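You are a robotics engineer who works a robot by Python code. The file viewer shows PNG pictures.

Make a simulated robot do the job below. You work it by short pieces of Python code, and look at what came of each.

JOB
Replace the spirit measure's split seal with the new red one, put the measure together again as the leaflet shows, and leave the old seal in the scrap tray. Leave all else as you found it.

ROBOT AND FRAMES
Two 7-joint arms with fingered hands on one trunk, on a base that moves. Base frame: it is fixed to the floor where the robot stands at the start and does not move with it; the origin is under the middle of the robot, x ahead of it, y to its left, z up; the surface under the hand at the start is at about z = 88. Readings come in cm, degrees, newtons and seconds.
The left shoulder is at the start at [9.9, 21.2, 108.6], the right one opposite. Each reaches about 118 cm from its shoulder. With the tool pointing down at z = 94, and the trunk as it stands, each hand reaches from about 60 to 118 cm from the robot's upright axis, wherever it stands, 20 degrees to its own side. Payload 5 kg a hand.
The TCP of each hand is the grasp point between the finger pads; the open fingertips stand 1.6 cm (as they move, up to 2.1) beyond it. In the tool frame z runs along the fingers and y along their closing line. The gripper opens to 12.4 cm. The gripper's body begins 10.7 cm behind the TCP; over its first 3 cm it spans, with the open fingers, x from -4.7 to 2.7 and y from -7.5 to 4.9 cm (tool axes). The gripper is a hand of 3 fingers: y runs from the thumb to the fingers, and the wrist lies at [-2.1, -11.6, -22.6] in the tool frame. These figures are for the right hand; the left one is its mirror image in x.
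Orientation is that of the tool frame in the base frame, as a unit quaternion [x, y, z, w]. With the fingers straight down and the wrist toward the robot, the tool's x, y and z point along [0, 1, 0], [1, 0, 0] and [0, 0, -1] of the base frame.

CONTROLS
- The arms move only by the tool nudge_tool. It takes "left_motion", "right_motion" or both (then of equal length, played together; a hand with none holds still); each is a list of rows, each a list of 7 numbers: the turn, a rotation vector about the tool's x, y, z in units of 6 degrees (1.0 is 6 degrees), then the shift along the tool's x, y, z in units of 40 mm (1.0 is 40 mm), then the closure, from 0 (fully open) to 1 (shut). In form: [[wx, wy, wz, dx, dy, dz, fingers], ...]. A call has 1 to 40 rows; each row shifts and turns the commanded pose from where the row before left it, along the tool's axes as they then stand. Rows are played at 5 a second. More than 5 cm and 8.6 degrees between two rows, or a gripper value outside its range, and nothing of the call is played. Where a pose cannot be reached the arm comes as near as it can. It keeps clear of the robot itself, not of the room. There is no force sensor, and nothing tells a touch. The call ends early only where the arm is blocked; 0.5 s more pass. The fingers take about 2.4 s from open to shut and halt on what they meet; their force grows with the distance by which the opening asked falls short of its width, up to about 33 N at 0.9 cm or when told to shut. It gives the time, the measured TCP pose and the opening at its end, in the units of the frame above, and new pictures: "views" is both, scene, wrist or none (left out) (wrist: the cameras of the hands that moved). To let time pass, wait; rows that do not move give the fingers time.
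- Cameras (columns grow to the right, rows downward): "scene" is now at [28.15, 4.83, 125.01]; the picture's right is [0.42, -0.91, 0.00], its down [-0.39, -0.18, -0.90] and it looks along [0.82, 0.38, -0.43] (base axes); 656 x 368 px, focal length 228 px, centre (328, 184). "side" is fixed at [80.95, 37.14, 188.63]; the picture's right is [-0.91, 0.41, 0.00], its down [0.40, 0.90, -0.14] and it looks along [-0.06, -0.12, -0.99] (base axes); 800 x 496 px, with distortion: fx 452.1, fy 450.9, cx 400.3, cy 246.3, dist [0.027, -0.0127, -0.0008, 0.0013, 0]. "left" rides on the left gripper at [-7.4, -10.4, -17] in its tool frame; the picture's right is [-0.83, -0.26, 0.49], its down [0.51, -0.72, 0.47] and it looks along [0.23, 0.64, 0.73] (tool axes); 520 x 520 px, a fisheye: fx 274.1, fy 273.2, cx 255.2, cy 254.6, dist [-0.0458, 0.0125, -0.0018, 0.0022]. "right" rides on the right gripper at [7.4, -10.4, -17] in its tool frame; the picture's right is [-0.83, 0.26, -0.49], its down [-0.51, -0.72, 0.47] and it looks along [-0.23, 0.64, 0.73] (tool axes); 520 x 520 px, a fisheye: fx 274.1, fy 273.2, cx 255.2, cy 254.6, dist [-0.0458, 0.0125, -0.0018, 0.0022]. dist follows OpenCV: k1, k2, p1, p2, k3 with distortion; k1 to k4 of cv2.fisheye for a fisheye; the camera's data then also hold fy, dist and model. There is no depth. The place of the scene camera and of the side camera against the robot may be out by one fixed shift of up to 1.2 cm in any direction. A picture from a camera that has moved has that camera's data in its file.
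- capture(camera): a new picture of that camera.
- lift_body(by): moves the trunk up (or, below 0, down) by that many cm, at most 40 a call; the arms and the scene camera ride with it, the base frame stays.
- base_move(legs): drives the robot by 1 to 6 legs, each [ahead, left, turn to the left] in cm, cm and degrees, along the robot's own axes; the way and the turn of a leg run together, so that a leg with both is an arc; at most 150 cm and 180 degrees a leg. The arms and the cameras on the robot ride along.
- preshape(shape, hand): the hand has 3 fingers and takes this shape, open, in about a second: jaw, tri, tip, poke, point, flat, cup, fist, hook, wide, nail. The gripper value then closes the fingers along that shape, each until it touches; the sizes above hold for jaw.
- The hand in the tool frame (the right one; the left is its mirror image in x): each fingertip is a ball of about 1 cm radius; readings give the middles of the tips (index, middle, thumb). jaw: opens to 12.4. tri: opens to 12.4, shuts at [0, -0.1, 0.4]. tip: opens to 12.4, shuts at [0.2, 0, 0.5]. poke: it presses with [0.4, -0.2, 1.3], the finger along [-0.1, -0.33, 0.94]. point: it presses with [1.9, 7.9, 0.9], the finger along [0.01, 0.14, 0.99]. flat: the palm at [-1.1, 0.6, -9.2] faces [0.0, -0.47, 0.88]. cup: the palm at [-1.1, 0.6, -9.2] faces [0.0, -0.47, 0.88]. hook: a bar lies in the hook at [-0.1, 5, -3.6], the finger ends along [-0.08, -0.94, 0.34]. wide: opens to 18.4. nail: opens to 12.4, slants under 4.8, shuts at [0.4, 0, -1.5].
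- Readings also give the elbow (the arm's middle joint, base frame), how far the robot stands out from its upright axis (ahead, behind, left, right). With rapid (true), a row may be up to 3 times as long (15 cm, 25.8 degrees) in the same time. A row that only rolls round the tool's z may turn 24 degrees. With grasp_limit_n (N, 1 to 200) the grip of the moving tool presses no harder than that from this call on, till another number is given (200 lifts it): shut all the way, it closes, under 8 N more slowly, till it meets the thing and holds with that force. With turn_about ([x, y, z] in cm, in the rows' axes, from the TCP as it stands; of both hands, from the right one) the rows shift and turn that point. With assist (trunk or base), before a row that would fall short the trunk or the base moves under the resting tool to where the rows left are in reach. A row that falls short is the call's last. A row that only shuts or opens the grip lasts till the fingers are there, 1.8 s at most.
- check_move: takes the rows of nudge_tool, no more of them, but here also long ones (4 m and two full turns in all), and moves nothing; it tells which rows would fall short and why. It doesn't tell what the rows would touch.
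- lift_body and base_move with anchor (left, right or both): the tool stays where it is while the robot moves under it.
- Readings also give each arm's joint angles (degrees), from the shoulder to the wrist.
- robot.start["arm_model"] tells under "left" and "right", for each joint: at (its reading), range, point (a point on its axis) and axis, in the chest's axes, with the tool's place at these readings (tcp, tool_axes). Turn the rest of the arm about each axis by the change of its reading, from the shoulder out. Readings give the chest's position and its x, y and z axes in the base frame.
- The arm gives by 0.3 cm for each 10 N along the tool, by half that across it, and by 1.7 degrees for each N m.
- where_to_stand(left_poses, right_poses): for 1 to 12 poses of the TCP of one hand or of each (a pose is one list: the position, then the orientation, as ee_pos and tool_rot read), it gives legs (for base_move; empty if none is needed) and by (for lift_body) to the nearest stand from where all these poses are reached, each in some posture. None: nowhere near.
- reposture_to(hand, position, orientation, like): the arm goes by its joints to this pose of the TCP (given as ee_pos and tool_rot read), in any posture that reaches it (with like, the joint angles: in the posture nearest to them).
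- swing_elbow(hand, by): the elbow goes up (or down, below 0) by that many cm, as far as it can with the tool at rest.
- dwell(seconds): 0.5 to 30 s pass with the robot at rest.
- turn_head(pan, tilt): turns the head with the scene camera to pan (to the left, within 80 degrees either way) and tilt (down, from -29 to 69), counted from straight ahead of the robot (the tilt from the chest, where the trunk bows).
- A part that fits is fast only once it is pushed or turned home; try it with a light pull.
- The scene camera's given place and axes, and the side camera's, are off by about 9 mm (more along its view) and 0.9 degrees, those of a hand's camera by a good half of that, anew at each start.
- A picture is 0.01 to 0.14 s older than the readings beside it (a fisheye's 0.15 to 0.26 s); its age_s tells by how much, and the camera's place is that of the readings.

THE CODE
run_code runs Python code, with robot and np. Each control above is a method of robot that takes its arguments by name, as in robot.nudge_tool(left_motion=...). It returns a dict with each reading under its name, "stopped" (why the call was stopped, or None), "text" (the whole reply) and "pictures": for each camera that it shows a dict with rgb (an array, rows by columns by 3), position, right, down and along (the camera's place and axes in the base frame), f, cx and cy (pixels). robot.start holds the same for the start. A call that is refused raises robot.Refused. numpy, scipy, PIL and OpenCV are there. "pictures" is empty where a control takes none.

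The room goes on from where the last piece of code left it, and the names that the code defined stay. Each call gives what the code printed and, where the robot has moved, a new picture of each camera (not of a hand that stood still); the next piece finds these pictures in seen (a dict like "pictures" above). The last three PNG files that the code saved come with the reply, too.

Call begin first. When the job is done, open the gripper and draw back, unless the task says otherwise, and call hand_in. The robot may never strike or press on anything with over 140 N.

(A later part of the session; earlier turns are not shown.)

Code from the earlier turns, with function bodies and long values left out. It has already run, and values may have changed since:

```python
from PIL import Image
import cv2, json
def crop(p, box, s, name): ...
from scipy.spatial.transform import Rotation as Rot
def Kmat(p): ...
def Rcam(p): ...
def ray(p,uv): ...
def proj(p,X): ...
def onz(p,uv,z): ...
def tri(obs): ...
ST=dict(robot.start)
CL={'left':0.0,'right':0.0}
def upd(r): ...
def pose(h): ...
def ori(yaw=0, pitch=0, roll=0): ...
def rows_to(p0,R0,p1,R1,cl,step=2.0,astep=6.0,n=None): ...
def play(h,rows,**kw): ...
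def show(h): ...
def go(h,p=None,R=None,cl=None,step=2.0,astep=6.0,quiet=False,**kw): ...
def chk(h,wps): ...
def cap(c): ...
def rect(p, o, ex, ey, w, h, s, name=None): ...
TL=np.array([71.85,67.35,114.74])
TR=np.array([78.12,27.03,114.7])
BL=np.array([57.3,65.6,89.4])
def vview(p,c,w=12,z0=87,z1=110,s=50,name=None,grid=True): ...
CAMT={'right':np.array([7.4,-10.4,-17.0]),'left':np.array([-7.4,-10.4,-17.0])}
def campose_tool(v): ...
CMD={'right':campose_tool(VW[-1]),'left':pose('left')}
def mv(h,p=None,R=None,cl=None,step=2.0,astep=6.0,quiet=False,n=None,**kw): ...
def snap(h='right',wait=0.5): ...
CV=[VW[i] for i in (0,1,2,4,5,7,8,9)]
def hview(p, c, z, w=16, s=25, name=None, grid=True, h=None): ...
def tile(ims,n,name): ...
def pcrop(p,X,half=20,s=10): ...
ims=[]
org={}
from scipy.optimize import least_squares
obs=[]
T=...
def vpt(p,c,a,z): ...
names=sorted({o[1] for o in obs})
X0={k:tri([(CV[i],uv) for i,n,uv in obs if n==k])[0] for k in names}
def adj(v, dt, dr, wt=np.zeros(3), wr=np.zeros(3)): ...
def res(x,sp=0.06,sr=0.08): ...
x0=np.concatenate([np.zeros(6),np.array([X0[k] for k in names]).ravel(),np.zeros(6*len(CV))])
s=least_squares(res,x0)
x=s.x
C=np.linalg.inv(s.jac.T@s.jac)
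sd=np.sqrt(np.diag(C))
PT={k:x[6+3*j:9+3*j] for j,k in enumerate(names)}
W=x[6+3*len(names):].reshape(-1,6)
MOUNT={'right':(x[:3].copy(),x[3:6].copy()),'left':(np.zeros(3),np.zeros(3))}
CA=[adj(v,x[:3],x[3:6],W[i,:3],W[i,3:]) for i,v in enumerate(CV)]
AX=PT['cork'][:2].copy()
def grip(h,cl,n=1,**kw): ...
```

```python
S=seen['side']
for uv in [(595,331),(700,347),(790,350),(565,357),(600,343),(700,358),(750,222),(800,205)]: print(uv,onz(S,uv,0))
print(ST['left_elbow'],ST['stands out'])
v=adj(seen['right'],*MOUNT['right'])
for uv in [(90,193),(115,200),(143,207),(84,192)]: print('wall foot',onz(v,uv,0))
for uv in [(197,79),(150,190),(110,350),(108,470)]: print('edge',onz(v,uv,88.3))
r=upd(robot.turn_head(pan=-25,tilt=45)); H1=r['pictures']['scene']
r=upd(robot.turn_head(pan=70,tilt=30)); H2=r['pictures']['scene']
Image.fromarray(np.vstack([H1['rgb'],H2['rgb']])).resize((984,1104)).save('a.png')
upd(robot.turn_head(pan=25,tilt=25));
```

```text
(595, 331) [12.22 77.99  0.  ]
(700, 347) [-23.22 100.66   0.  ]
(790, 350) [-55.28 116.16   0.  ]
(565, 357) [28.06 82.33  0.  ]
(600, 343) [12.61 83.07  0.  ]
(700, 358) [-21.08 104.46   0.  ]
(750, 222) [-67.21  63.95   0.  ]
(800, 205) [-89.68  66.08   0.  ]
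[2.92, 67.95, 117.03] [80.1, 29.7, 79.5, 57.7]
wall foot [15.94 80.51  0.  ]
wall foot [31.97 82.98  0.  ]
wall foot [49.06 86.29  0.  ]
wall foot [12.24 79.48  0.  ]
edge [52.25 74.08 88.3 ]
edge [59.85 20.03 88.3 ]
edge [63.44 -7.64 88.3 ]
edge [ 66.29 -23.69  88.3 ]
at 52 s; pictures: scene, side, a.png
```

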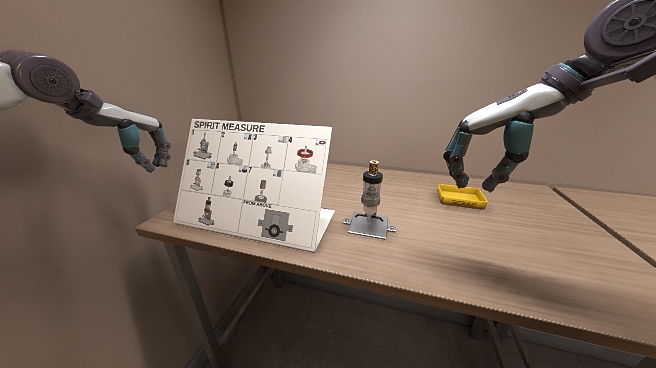

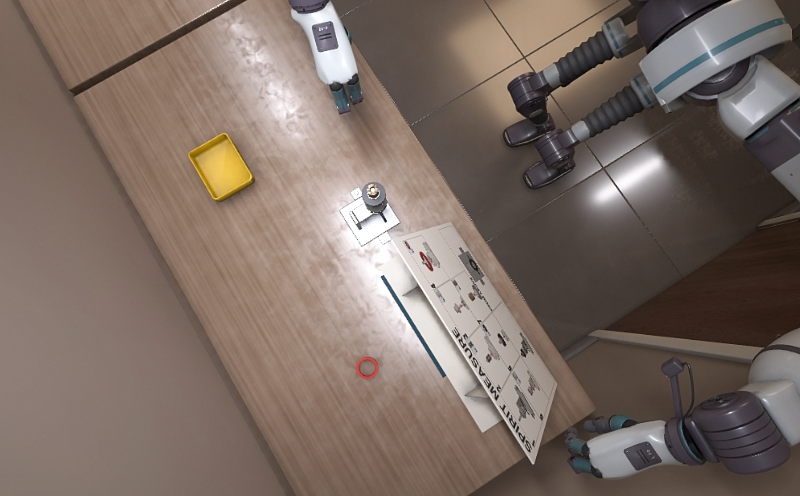

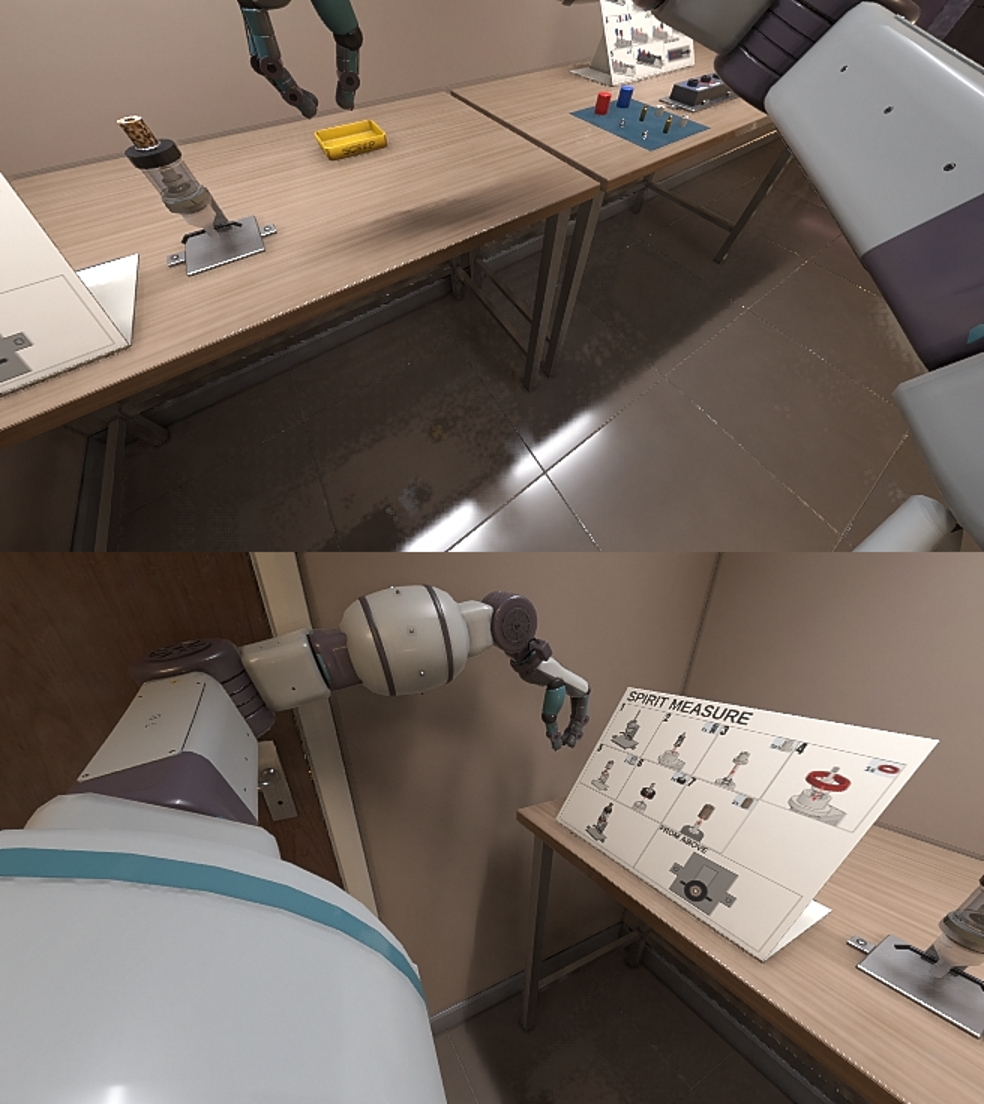

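```python
def sync():
    for h in ('left','right'): CMD[h]=pose(h)
def state():
    for k in ('robot x, y, heading','stands out','chest position','trunk travel left (down, up)','left_ee_pos','left_elbow','left_joint angles','right_ee_pos','right_elbow','right_joint angles'): print(k,ST[k])
r=upd(robot.base_move(legs=[[-3,-25,0]])); sync(); state()
chk('left',[((52,20,104),ori(-10,15))]);
chk('left',[((48,15,100),ori(-20,30))]);
```

```text
robot x, y, heading [-2.99, -25.72, -0.0]
stands out [80.1, 29.7, 79.6, 57.6]
chest position [5.31, -25.93, 109.84]
trunk travel left (down, up) [-27.5, 28.9]
left_ee_pos [57.08, 45.81, 104.04]
left_elbow [0.03, 41.47, 117.03]
left_joint angles [89.5, 105.6, -42.1, 100.8, 93.1, -58.9, 12.1]
right_ee_pos [71.04, -30.16, 107.71]
right_elbow [45.57, -74.68, 114.59]
right_joint angles [133.4, 39.1, -73.6, 94.2, 111.3, -75.9, -21.8]
every row is in reach
left fingertips at the last pose, as now bent (base frame): [[53.6, 18.8, 103.9], [53.9, 21.1, 103.9], [50.5, 20.1, 103.3]]
every row is in reach
left fingertips at the last pose, as now bent (base frame): [[49.3, 13.6, 100.4], [50.1, 15.7, 100.4], [46.8, 15.3, 98.9]]
at 55 s; pictures: scene, right, left, side
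```

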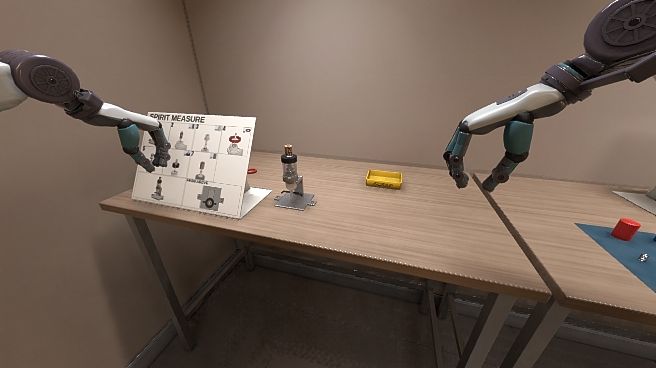

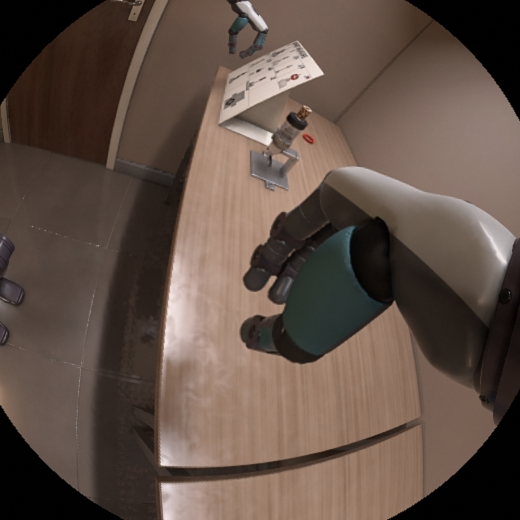

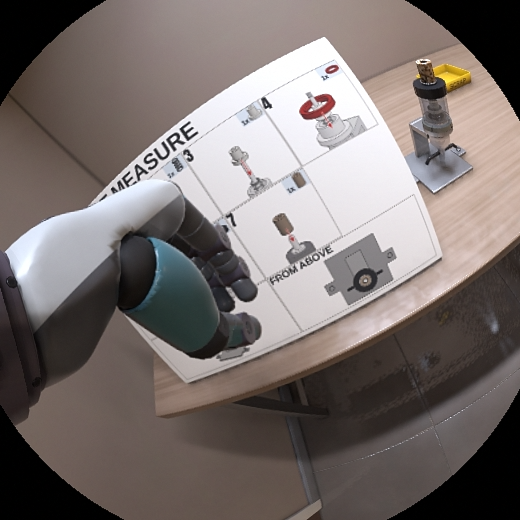

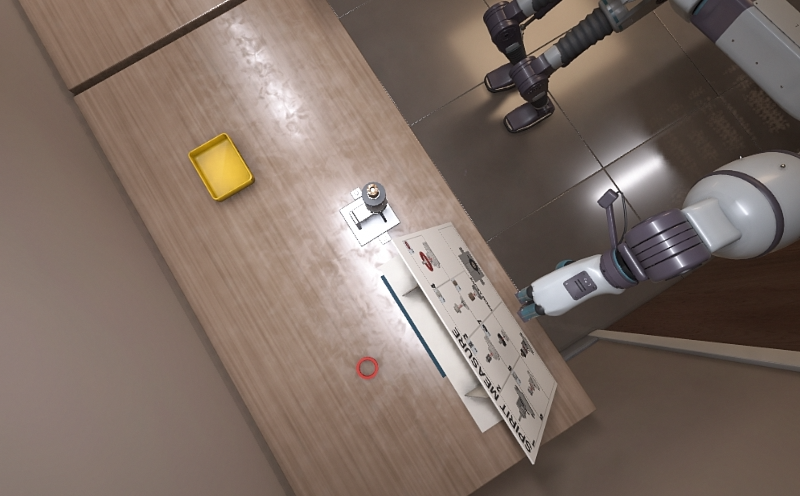

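```python
mv('left',(44,24,102),ori(-5,15))
mv('right',(68,-42,110),ori(60,0))
r=upd(robot.lift_body(by=15)); sync(); state()
r=upd(robot.base_move(legs=[[0,0,35]])); sync(); state()
```

```text
l cmd [ 44.  24. 102.] err [-0.11 -0.23  0.11] ang [0.   0.04 0.01] w 1.3 elb [-16.32, 35.49, 120.88] t 57.6
r cmd [ 68. -42. 110.] err [0.08 0.34 0.34] ang [ 0.08 -0.14 -0.16] w 2.12 elb [36.96, -83.62, 115.32] t 59.6
robot x, y, heading [-2.98, -25.75, -0.0]
stands out [76.6, 26.1, 69.3, 61.6]
chest position [2.61, -25.92, 124.08]
trunk travel left (down, up) [-42.5, 13.9]
left_ee_pos [44.0, 23.82, 116.98]
left_elbow [-16.21, 34.57, 140.95]
left_joint angles [81.5, 127.7, -49.9, 135.6, 97.8, -30.8, 17.7]
right_ee_pos [68.03, -42.12, 124.92]
right_elbow [40.89, -77.92, 118.87]
right_joint angles [107.4, 42.8, -43.0, 99.7, 92.4, -93.7, -5.1]
robot x, y, heading [-3.34, -26.16, 35.7]
stands out [76.5, 26.1, 69.3, 61.6]
chest position [1.59, -22.81, 124.02]
trunk travel left (down, up) [-42.5, 13.8]
left_ee_pos [6.15, 41.94, 117.04]
left_elbow [-49.04, 15.55, 140.7]
left_joint angles [81.7, 127.7, -50.0, 135.6, 98.1, -30.8, 17.4]
right_ee_pos [64.03, 2.44, 125.06]
right_elbow [62.98, -42.28, 119.24]
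right_joint angles [107.6, 42.8, -43.0, 99.8, 92.4, -93.7, -5.1]
at 64 s; pictures: scene, right, left, side
```

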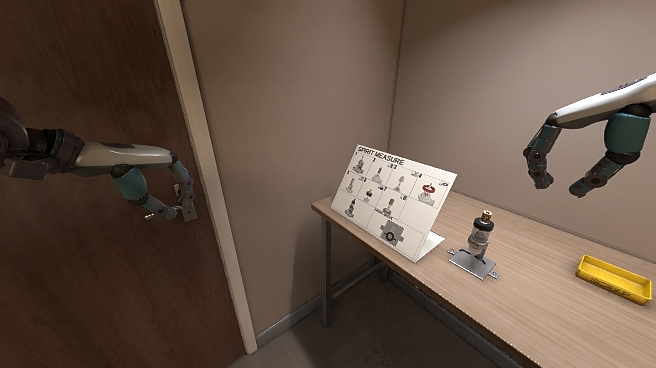

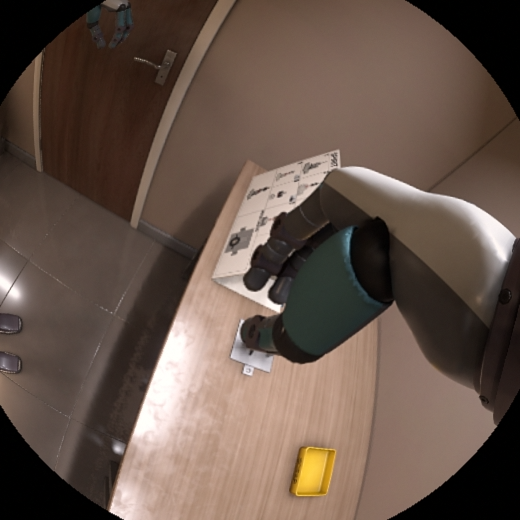

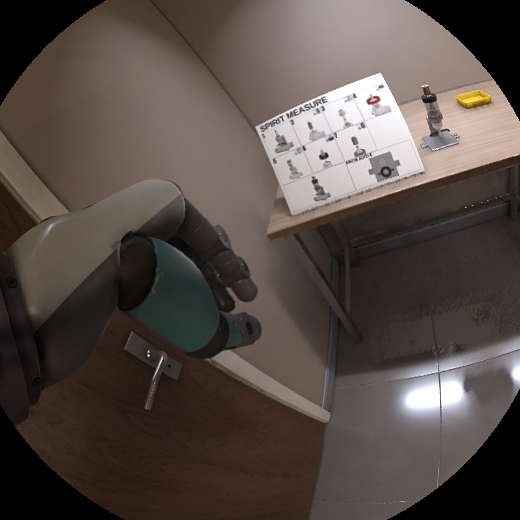

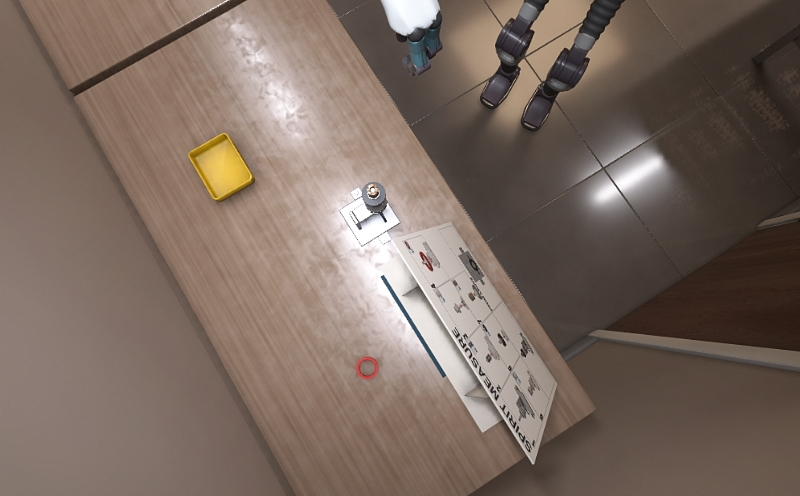

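```python
r=upd(robot.base_move(legs=[[32,-20.5,0]])); sync(); state()
chk('right',[((98,20,112),ori(95,0)),((95,40,104),ori(95,0)),((92.9,46.7,98),ori(95,0)),((92.9,46.7,89.6),ori(95,0))]);
```

```text
robot x, y, heading [35.49, -23.32, 35.4]
stands out [76.6, 26.1, 69.3, 61.6]
chest position [39.99, -19.97, 124.01]
trunk travel left (down, up) [-42.5, 13.8]
left_ee_pos [44.75, 44.49, 117.13]
left_elbow [-10.77, 18.64, 140.89]
left_joint angles [81.7, 127.8, -50.0, 135.5, 98.1, -30.8, 17.4]
right_ee_pos [102.5, 5.07, 125.12]
right_elbow [101.34, -39.89, 119.17]
right_joint angles [107.5, 42.8, -43.0, 99.8, 92.4, -93.7, -5.1]
every row is in reach
right fingertips at the last pose, as now bent (base frame): [[91.4, 48.5, 89.1], [93.8, 48.8, 89.1], [92.9, 44.4, 89.3]]
at 67 s; pictures: scene, right, left, side
```

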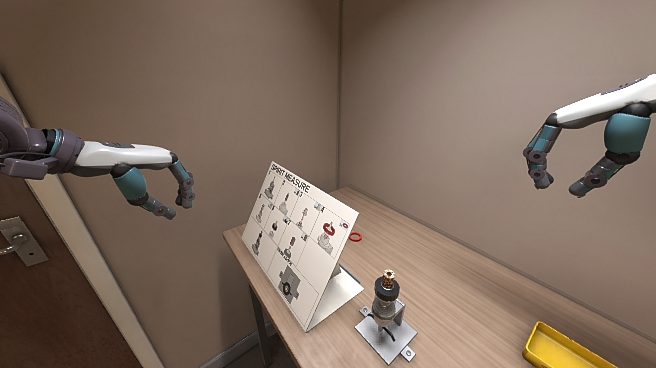

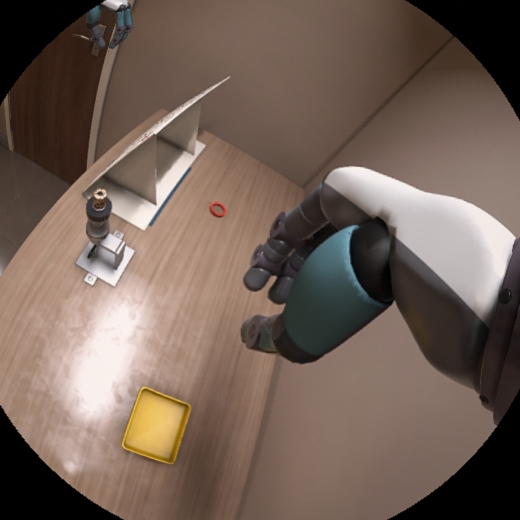

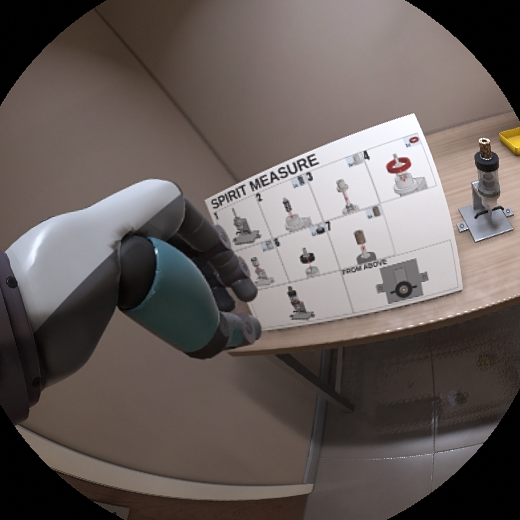

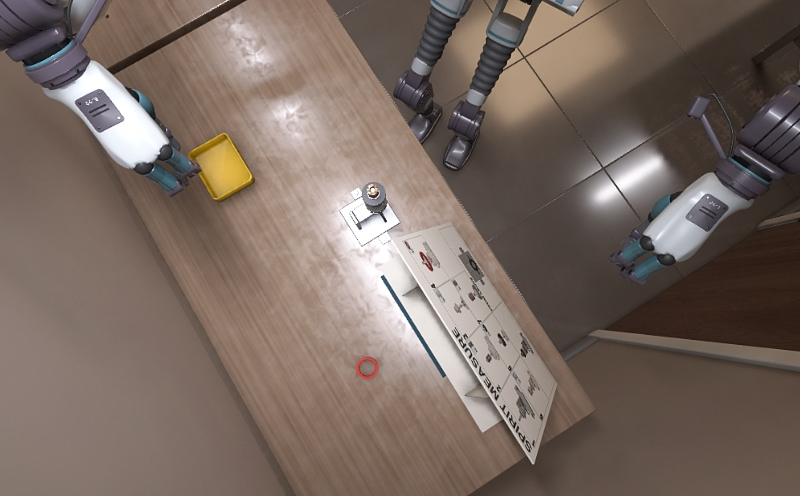

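```python
LEAF=np.array([TR+(TL-TR)*a+(BL-TL)*b for a in np.linspace(0,1,21) for b in np.linspace(0,1,15)])
def segd(Pts,a,b):
    t=np.clip((Pts-a)@(b-a)/((b-a)@(b-a)),0,1); return np.linalg.norm(Pts-a-t[:,None]*(b-a),axis=1).min()
def clear(h):
    p,R=pose(h); sx=1 if h=='right' else -1
    w=p+R.apply([-2.1*sx,-11.6,-22.6]); e=np.array(ST[h+'_elbow']); u=(e-w)/np.linalg.norm(e-w); c=p+R.apply(CAMT[h])
    M=np.array([[AX[0],AX[1],z] for z in np.arange(88,108)])
    out={}
    for nm,O,r in (('leaf',LEAF,0.3),('meas',M,2.4)):
        out[nm]=dict(fore=round(min(segd(O,w,e)-5.5,segd(O,w+u*14,w+u*20)-7.5)-r,1),hand=round(segd(O,w,p+R.apply([0,0,-6]))-4.5-r,1),cam=round(segd(O,c,w)-2.5-r,1))
    print({k:{a:float(b) for a,b in d.items()} for k,d in out.items()},'elbow',e)
def ca(v): return adj(v,*MOUNT[v['h']])
mv('right',(98,20,112),ori(95,0),cl=0.4); clear('right')
mv('right',(97,38,104),ori(95,0)); clear('right')
A1=snap()
mv('right',(95,45,99),ori(95,0)); clear('right')
A2=snap()
tile([hview(ca(v),(92.9,46.7),89.1,10,50) for v in (A1,A2)],2,'a.png')
```

```text
r cmd [ 98.  20. 112.] err [-0.03 -0.05  0.08] ang [-0.35  0.1   0.04] w 7.22 elb [100.08, -29.96, 112.95] t 69.7
{'leaf': {'fore': 29.8, 'hand': 16.5, 'cam': 23.9}, 'meas': {'fore': 27.2, 'hand': 17.0, 'cam': 22.4}} elbow [100.08 -29.96 112.95]
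r cmd [ 97.  38. 104.] err [-0.12 -0.2  -0.18] ang [-0.35  0.1   0.16] w 7.22 elb [95.05, -15.1, 112.13] t 72.1
{'leaf': {'fore': 17.7, 'hand': 15.7, 'cam': 11.0}, 'meas': {'fore': 15.8, 'hand': 21.8, 'cam': 17.2}} elbow [ 95.05 -15.1  112.13]
r cmd [95. 45. 99.] err [-0.09  0.05  0.1 ] ang [-0.34 -0.01  0.04] w 7.22 elb [91.21, -9.16, 111.75] t 74.0
{'leaf': {'fore': 11.6, 'hand': 15.3, 'cam': 8.6}, 'meas': {'fore': 10.7, 'hand': 23.7, 'cam': 18.3}} elbow [ 91.21  -9.16 111.75]
at 74 s; pictures: scene, right, side, a.png
```

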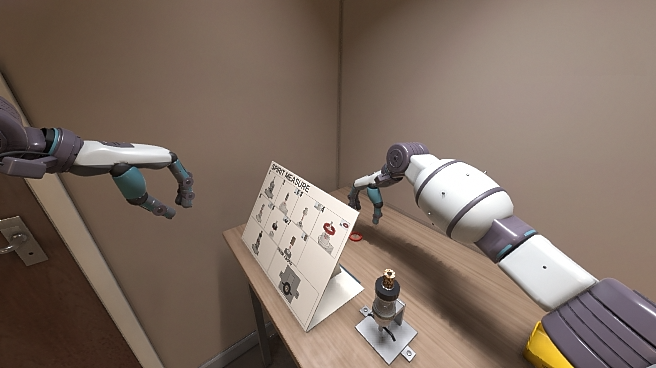

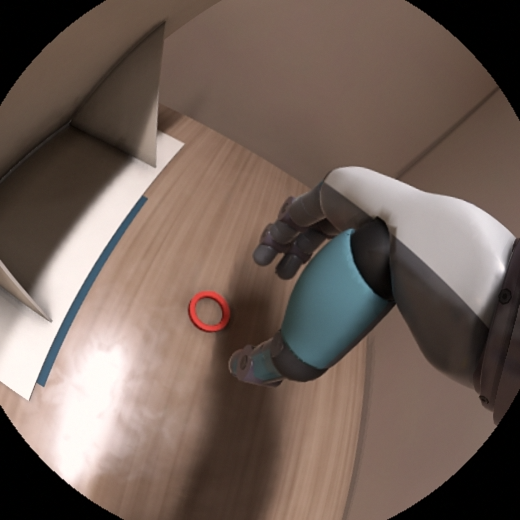

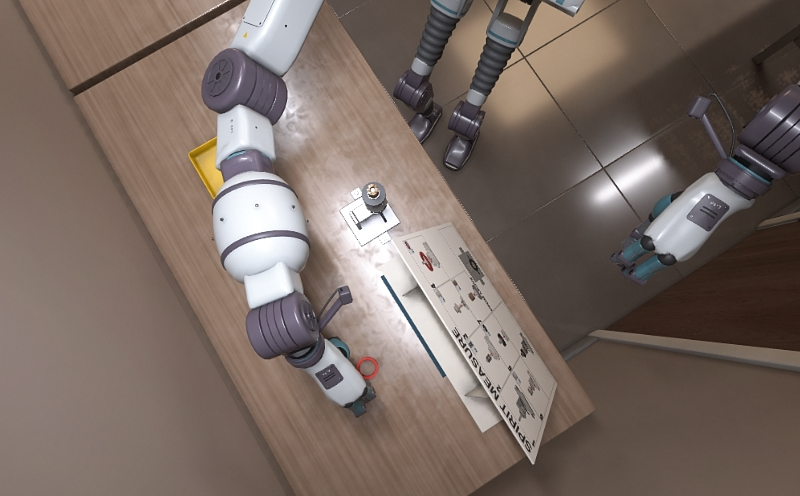

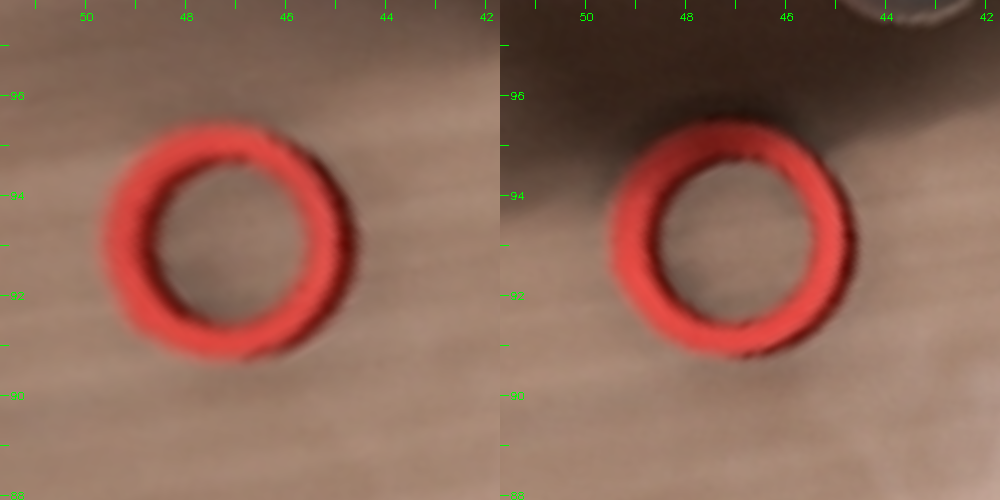

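```python
Rg=ori(95,0); RING=np.array([93.1,47.15])
g=RING-0.115*Rg.apply([0,1,0])[:2]
mv('right',(*g,94),Rg,cl=0.45); clear('right')
mv('right',(*g,90.8),Rg,step=1); clear('right')
A3=snap(); print(campose_tool(A3)[0],A3['tp'],ST['right_fingertips'])
def zoom(v,c=(255,310),half=100,s=4):
    return np.array(Image.fromarray(v['rgb']).crop((c[0]-half,c[1]-half,c[0]+half,c[1]+half)).resize((2*half*s,2*half*s),Image.BICUBIC))
tile([hview(ca(A3),(92.9,46.7),89.1,16,50),zoom(A3)],2,'a.png')
```

```text
r cmd [93.11 47.04 94.  ] err [-0.15  0.1   0.11] ang [-0.23  0.1   0.16] w 6.84 elb [89.71, -7.28, 109.32] t 75.4
{'leaf': {'fore': 8.9, 'hand': 14.1, 'cam': 7.6}, 'meas': {'fore': 7.4, 'hand': 22.2, 'cam': 17.7}} elbow [ 89.71  -7.28 109.32]
r cmd [93.11 47.04 90.8 ] err [-0.11 -0.15 -0.04] ang [-0.23 -0.01  0.04] w 6.84 elb [89.19, -7.72, 107.92] t 76.7
{'leaf': {'fore': 9.1, 'hand': 14.3, 'cam': 9.1}, 'meas': {'fore': 6.4, 'hand': 21.1, 'cam': 17.1}} elbow [ 89.19  -7.72 107.92]
[93.05 46.89 90.84] [92.98 46.88 90.73] [[1.21, 4.43, 0.4], [-1.17, 4.38, 0.51], [-0.05, -4.57, 0.29]]
at 77 s; pictures: scene, right, side, a.png
```

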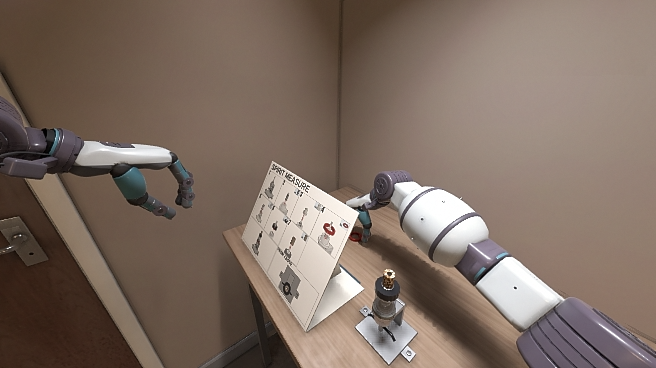

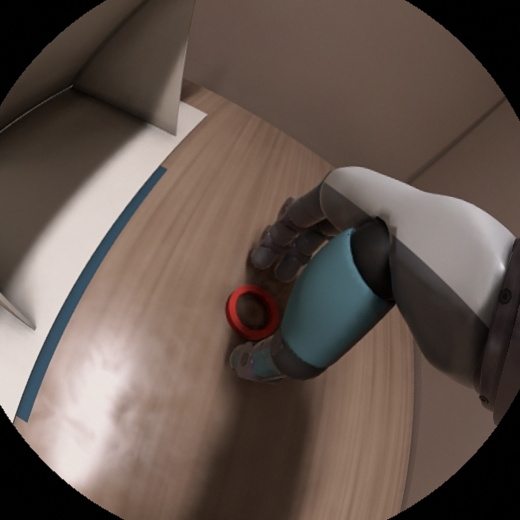

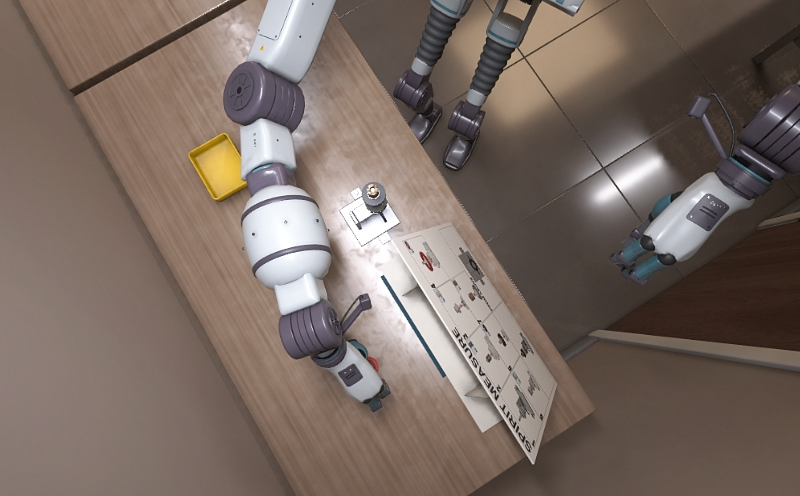

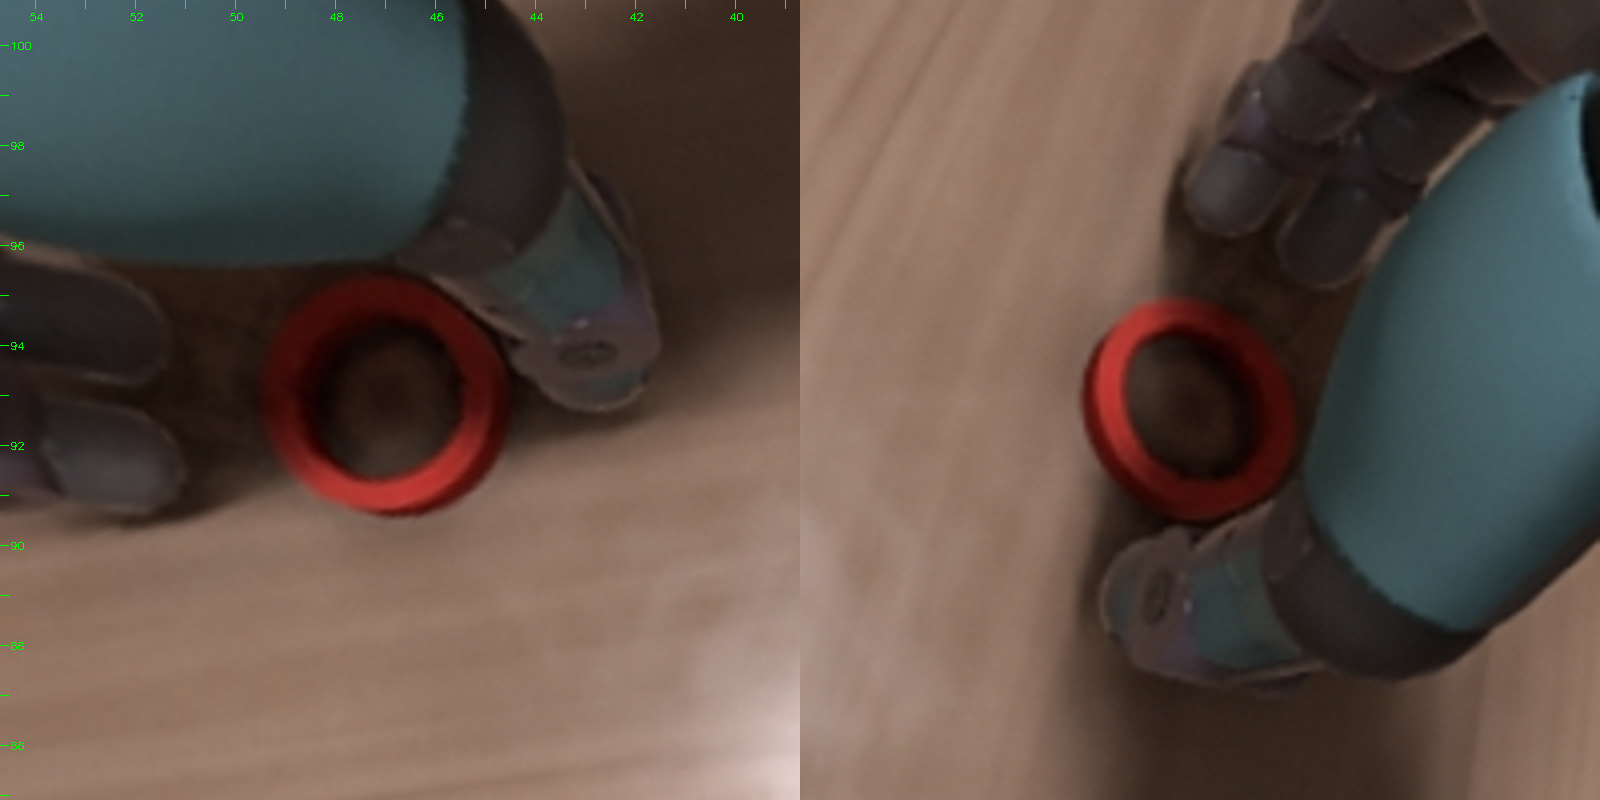

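```python
def gray(v): return cv2.cvtColor(v['rgb'],cv2.COLOR_RGB2GRAY).astype(np.float32)
def shift(v0,v1,c,half=20,srch=12,ch=None):
    a=gray(v0) if ch is None else ch(v0); b=gray(v1) if ch is None else ch(v1)
    u,w=int(round(c[0])),int(round(c[1])); hx,hy=(half,half) if np.isscalar(half) else half
    t=a[w-hy:w+hy+1,u-hx:u+hx+1]; s=b[w-hy-srch:w+hy+srch+1,u-hx-srch:u+hx+srch+1]
    m=cv2.matchTemplate(s,t,cv2.TM_CCOEFF_NORMED); j,i=np.unravel_index(m.argmax(),m.shape)
    def sub(l,c0,r): return 0.5*(l-r)/(l-2*c0+r)
    dx=sub(*m[j,i-1:i+2]) if 0<i<m.shape[1]-1 else 0; dy=sub(*m[j-1:j+2,i]) if 0<j<m.shape[0]-1 else 0
    return np.array([i+dx-srch,j+dy-srch,m.max()])
redch=lambda v:(v['rgb'][...,0].astype(np.float32)-v['rgb'][...,1])
grip('right',0.53)
B0=snap()
for z in (90.4,90.1,89.9,89.7,89.5):
    mv('right',(*g,z),Rg,quiet=True); v=snap()
    print(z,'read',v['tp'],'cam %.2f'%campose_tool(v)[0][2],'ring',shift(B0,v,(253,312),30,ch=redch),'corner',shift(B0,v,(163,170),14),'idx',shift(B0,v,(260,265),12,5)[:2],'th',shift(B0,v,(243,352),14,5)[:2],np.array(ST['right_fingertips'])[:,2])
```

```text
cl 0.53 w 5.61 [[1.21, 3.93, 0.46], [-1.18, 3.91, 0.49], [-0.05, -3.89, 0.39]]
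90.4 read [93.03 46.96 90.41] cam 90.55 ring [ 2.6  -0.63  0.98] corner [ 2.1  -2.81  1.  ] idx [0.22 0.15] th [0.09 0.05] [0.46 0.49 0.3 ]
90.1 read [93.05 46.72 90.21] cam 90.10 ring [ 3.63 -2.88  0.98] corner [ 1.81 -5.19  1.  ] idx [ 0.56 -0.24] th [0.13 0.04] [0.46 0.49 0.3 ]
89.9 read [92.94 46.9  89.93] cam 89.85 ring [ 5.31 -3.33  0.97] corner [ 3.01 -6.93  1.  ] idx [ 1.04 -0.23] th [ 0.17 -0.03] [0.46 0.49 0.3 ]
89.7 read [93.12 46.87 89.7 ] cam 89.81 ring [ 6.09 -4.15  0.96] corner [ 3.25 -7.67  0.99] idx [ 1.26 -0.23] th [0.2  0.01] [0.46 0.49 0.3 ]
89.5 read [92.99 47.03 89.63] cam 89.64 ring [ 5.78 -3.92  0.96] corner [ 1.65 -7.44  0.99] idx [ 1.66 -0.82] th [ 0.23 -0.02] [0.46 0.49 0.3 ]
at 84 s; pictures: scene, right, side
```

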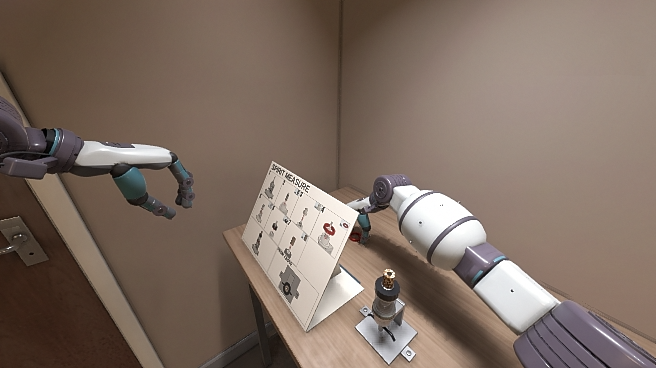

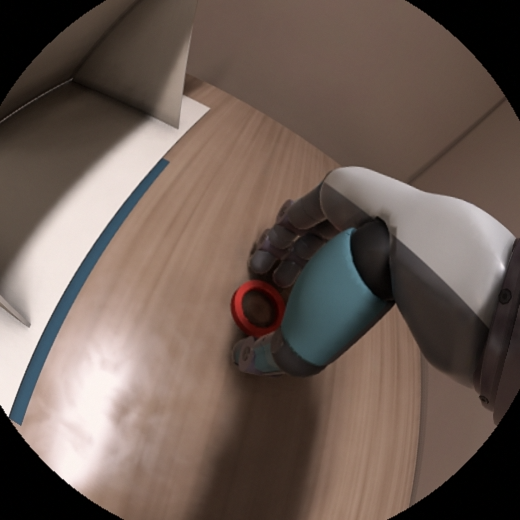

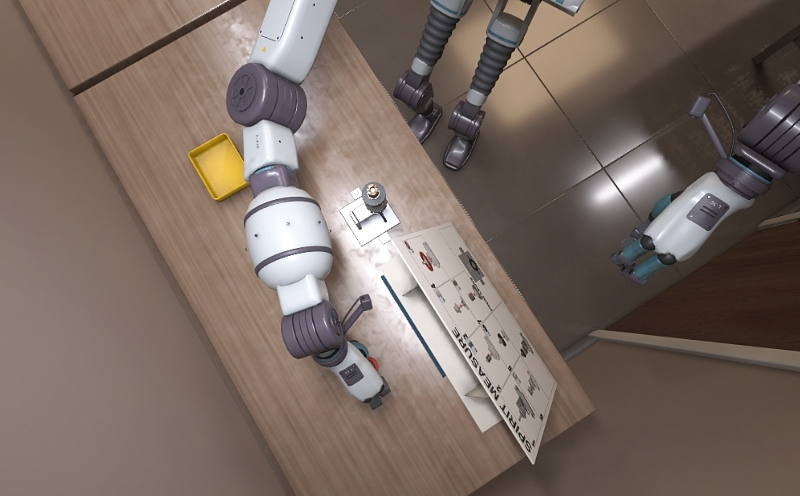

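```python
mv('right',(*g,89.65),Rg,quiet=True)
grip('right',0.75,1,grasp_limit_n=8); grip('right',0.75,3)
G0=snap()
mv('right',(*g,92),Rg,step=0.6)
G1=snap(); print(ST['right_fingertips'],shift(G0,G1,(257,308),25,ch=redch))
tile([zoom(G0,half=70,s=5),zoom(G1,half=70,s=5)],2,'a.png')
```

```text
cl 0.75 w 3.75 [[1.17, 2.73, 0.53], [-1.17, 2.79, 0.57], [-0.05, -2.86, 0.26]]
cl 0.75 w 3.83 [[1.28, 2.64, 0.4], [-1.17, 2.79, 0.57], [-0.05, -2.86, 0.26]]
r cmd [93.11 47.04 92.  ] err [-0.11 -0.08  0.05] ang [-0.23  0.1  -0.07] w 3.12 elb [88.98, -7.79, 108.51] t 88.3
[[1.19, 2.47, 0.46], [-1.24, 2.53, 0.42], [-0.01, -2.7, 0.34]] [-12.    10.64   0.92]
at 89 s; pictures: scene, right, side, a.png
```

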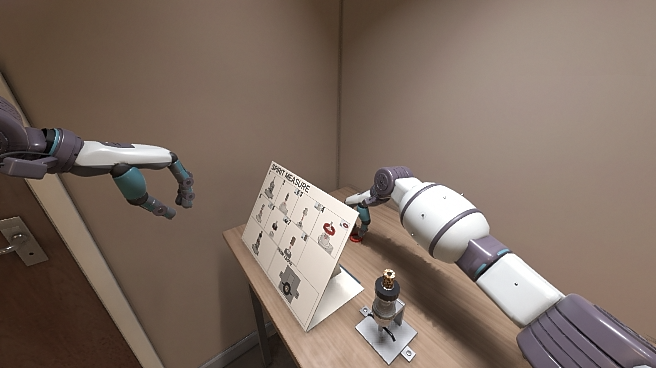

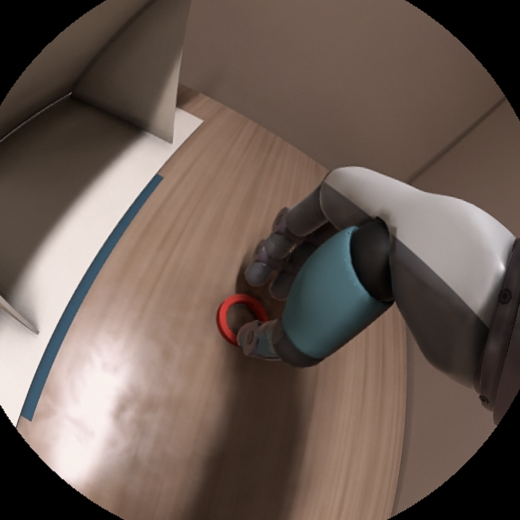

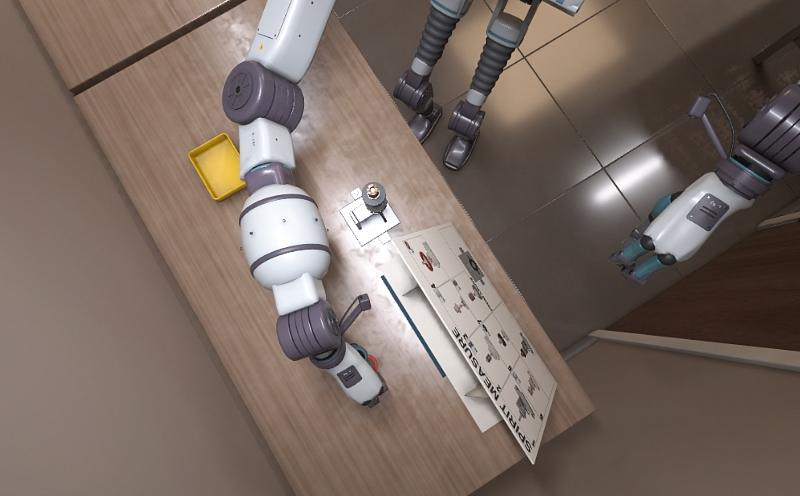

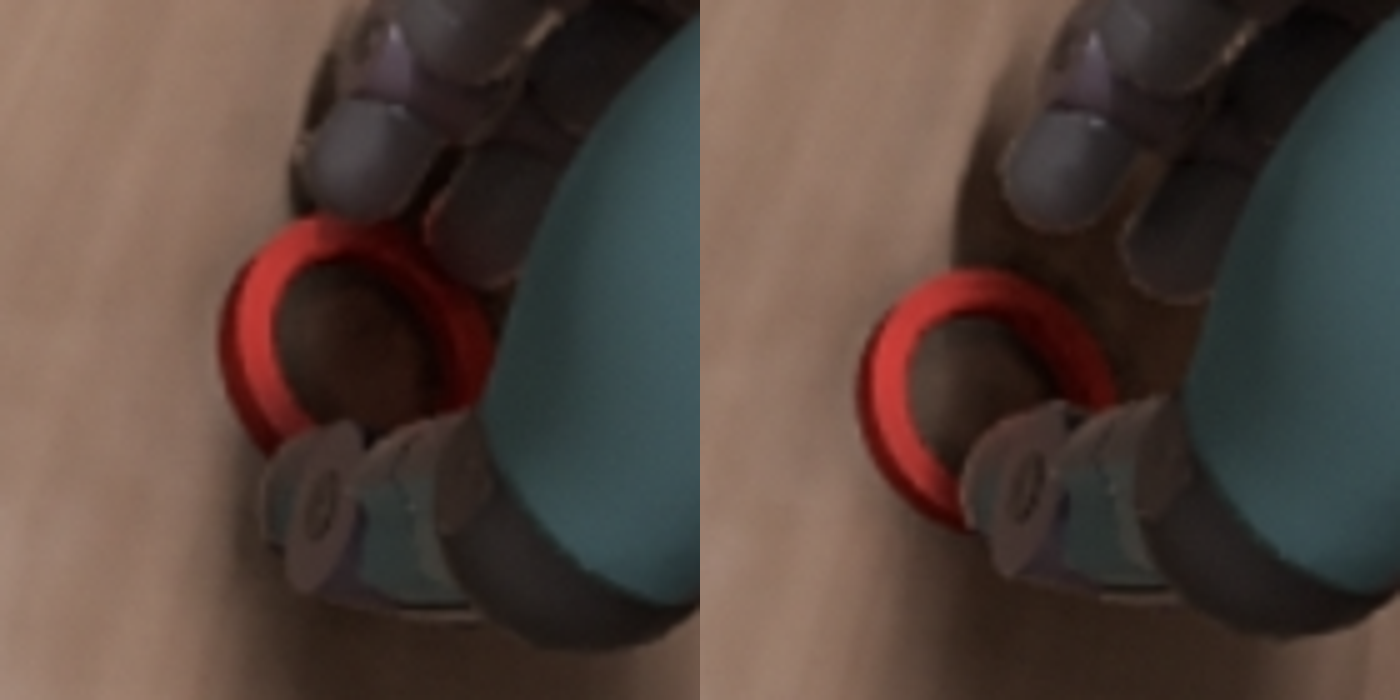

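```python
def rays(p,uv):
    uv=np.array(uv,float).reshape(-1,1,2)
    n=cv2.fisheye.undistortPoints(uv,Kmat(p),np.array(p['dist'],float))[:,0]
    d=np.c_[n,np.ones(len(n))]@Rcam(p).T; return d/np.linalg.norm(d,axis=1)[:,None]
def redness(v):
    a=v['rgb'].astype(np.float32); return (a[...,0]-0.5*(a[...,1]+a[...,2]))/(a.sum(-1)+15)
def red_contour(v,X,half=45,thr=0.3):
    c=proj(v,X).round().astype(int); u0,v0=max(c[0]-half,0),max(c[1]-half,0)
    m=redness(v)[v0:c[1]+half,u0:c[0]+half]; m=cv2.resize(m,None,fx=4,fy=4,interpolation=cv2.INTER_CUBIC)
    cs,hh=cv2.findContours((m>thr).astype(np.uint8),cv2.RETR_CCOMP,cv2.CHAIN_APPROX_NONE)
    pts=np.vstack([c[:,0] for c in cs if len(c)>40]).astype(float)
    return ((pts+0.5)/4-0.5+[u0,v0])[::3]
def ring_res(v,uv,c,Ro,Ri,H,n=np.array([0,0,1.])):
    d=rays(v,uv); o=v['position']-c; rr=[]
    for z in np.linspace(-H/2,H/2,5):
        t=(z-o@n)/(d@n); q=o+d*t[:,None]; rr.append(np.linalg.norm(q-np.outer(q@n,n),axis=1))
    rr=np.array(rr); a=rr.min(0)-Ro; b=Ri-rr.max(0); return np.where(np.abs(a)<np.abs(b),a,b)
vs=[ca(v) for v in (A1,A2,A3,B0)]; cs=[red_contour(v,(93.1,47.1,88.8)) for v in vs]
f=lambda x:np.concatenate([ring_res(v,c,x[:3],*x[3:]) for v,c in zip(vs,cs)])
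s=least_squares(f,[93.1,47.1,88.8,2.36,1.7,0.8],loss='soft_l1',f_scale=0.03); print(s.x,np.median(np.abs(s.fun)))
Ro,Ri,Hh=s.x[3:]
for v in (A1,A2,A3,B0,G0,G1):
    w=ca(v); c=red_contour(w,(93.1,47.1,88.8))
    s=least_squares(lambda x:ring_res(w,c,x,Ro,Ri,Hh),[93.1,47.1,88.8],loss='cauchy',f_scale=0.03)
    a,b=campose_tool(v); print(s.x,'in tool',b.inv().apply(s.x-a),'tcp',a,np.median(np.abs(s.fun)))
```

```text
[93.1  47.22 88.66  2.27  1.75  1.01] 0.0553048418374662
[93.12 47.68 88.05] in tool [ 2.84 10.01 15.89] tcp [ 96.83  37.96 103.95] 0.0564290780570913
[93.15 47.11 88.99] in tool [ 1.66  2.27 10.03] tcp [95.02 45.02 99.02] 0.037017322226507776
[93.02 47.   88.96] in tool [0.02 0.12 1.87] tcp [93.05 46.89 90.84] 0.0446040011544635
[93.07 47.21 88.69] in tool [-0.06  0.32  2.16] tcp [93.04 46.89 90.85] 0.041340195098491295
[93.13 47.47 87.9 ] in tool [-0.22  0.47  1.93] tcp [92.96 46.99 89.83] 0.06827589422388114
[93.02 46.7  88.94] in tool [ 0.11 -0.25  3.21] tcp [93.11 46.97 92.15] 0.03156084687648386
at 89 s; pictures: none, as the robot has not moved
```

```python
def circ(c,r,n=(0,0,1),k=72):
    n=np.array(n,float); n/=np.linalg.norm(n); a=np.cross(n,[0,1,0] if abs(n[1])<0.9 else [1,0,0]); a/=np.linalg.norm(a); b=np.cross(n,a)
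    t=np.linspace(0,2*np.pi,k,endpoint=False); return np.array(c)+r*(np.outer(np.cos(t),a)+np.outer(np.sin(t),b))
def over(v,curves,c=(255,310),half=70,s=5,gam=1.0):
    im=zoom(v,c,half,s); im=(255*(im/255.)**gam).astype(np.uint8).copy()
    for X,col in curves:
        uv=(proj(v,X)+0.5-[c[0]-half,c[1]-half])*s-0.5
        for q in uv: cv2.circle(im,(int(round(q[0])),int(round(q[1]))),1,col,-1)
    return im
def balls(v,tips,rad=(0.95,0.95,1.08)):
    a,b=campose_tool(v); w=ca(v); out=[]
    for t,r in zip(tips,rad):
        X=a+b.apply(t); out.append((circ(X,r,X-w['position'],36),(0,255,255)))
    return out
def ringc(c,zt,H=0.8,Ro=2.36,Ri=1.72): return [(circ([*c,zt],Ro),(0,255,0)),(circ([*c,zt],Ri),(0,255,0)),(circ([*c,zt-H],Ro),(255,255,0))]
rc=(93.08,47.1)
tile([over(ca(B0),ringc(rc,89.05)+balls(B0,[[1.21,3.9,0.48],[-1.2,3.9,0.49],[0,-3.95,0.36]]),gam=0.7),
      over(ca(G0),ringc(rc,89.05)+balls(G0,[[1.21,2.68,0.48],[-1.2,2.79,0.49],[0,-2.86,0.33]]),gam=0.7),
      over(ca(G1),ringc(rc,89.05)+balls(G1,[[1.21,2.5,0.48],[-1.2,2.5,0.49],[0,-2.65,0.33]]),gam=0.7),
      over(ca(A2),ringc(rc,89.05),c=(225,310),gam=0.7)],2,'a.png')
```

```text
at 89 s; pictures: a.png
```

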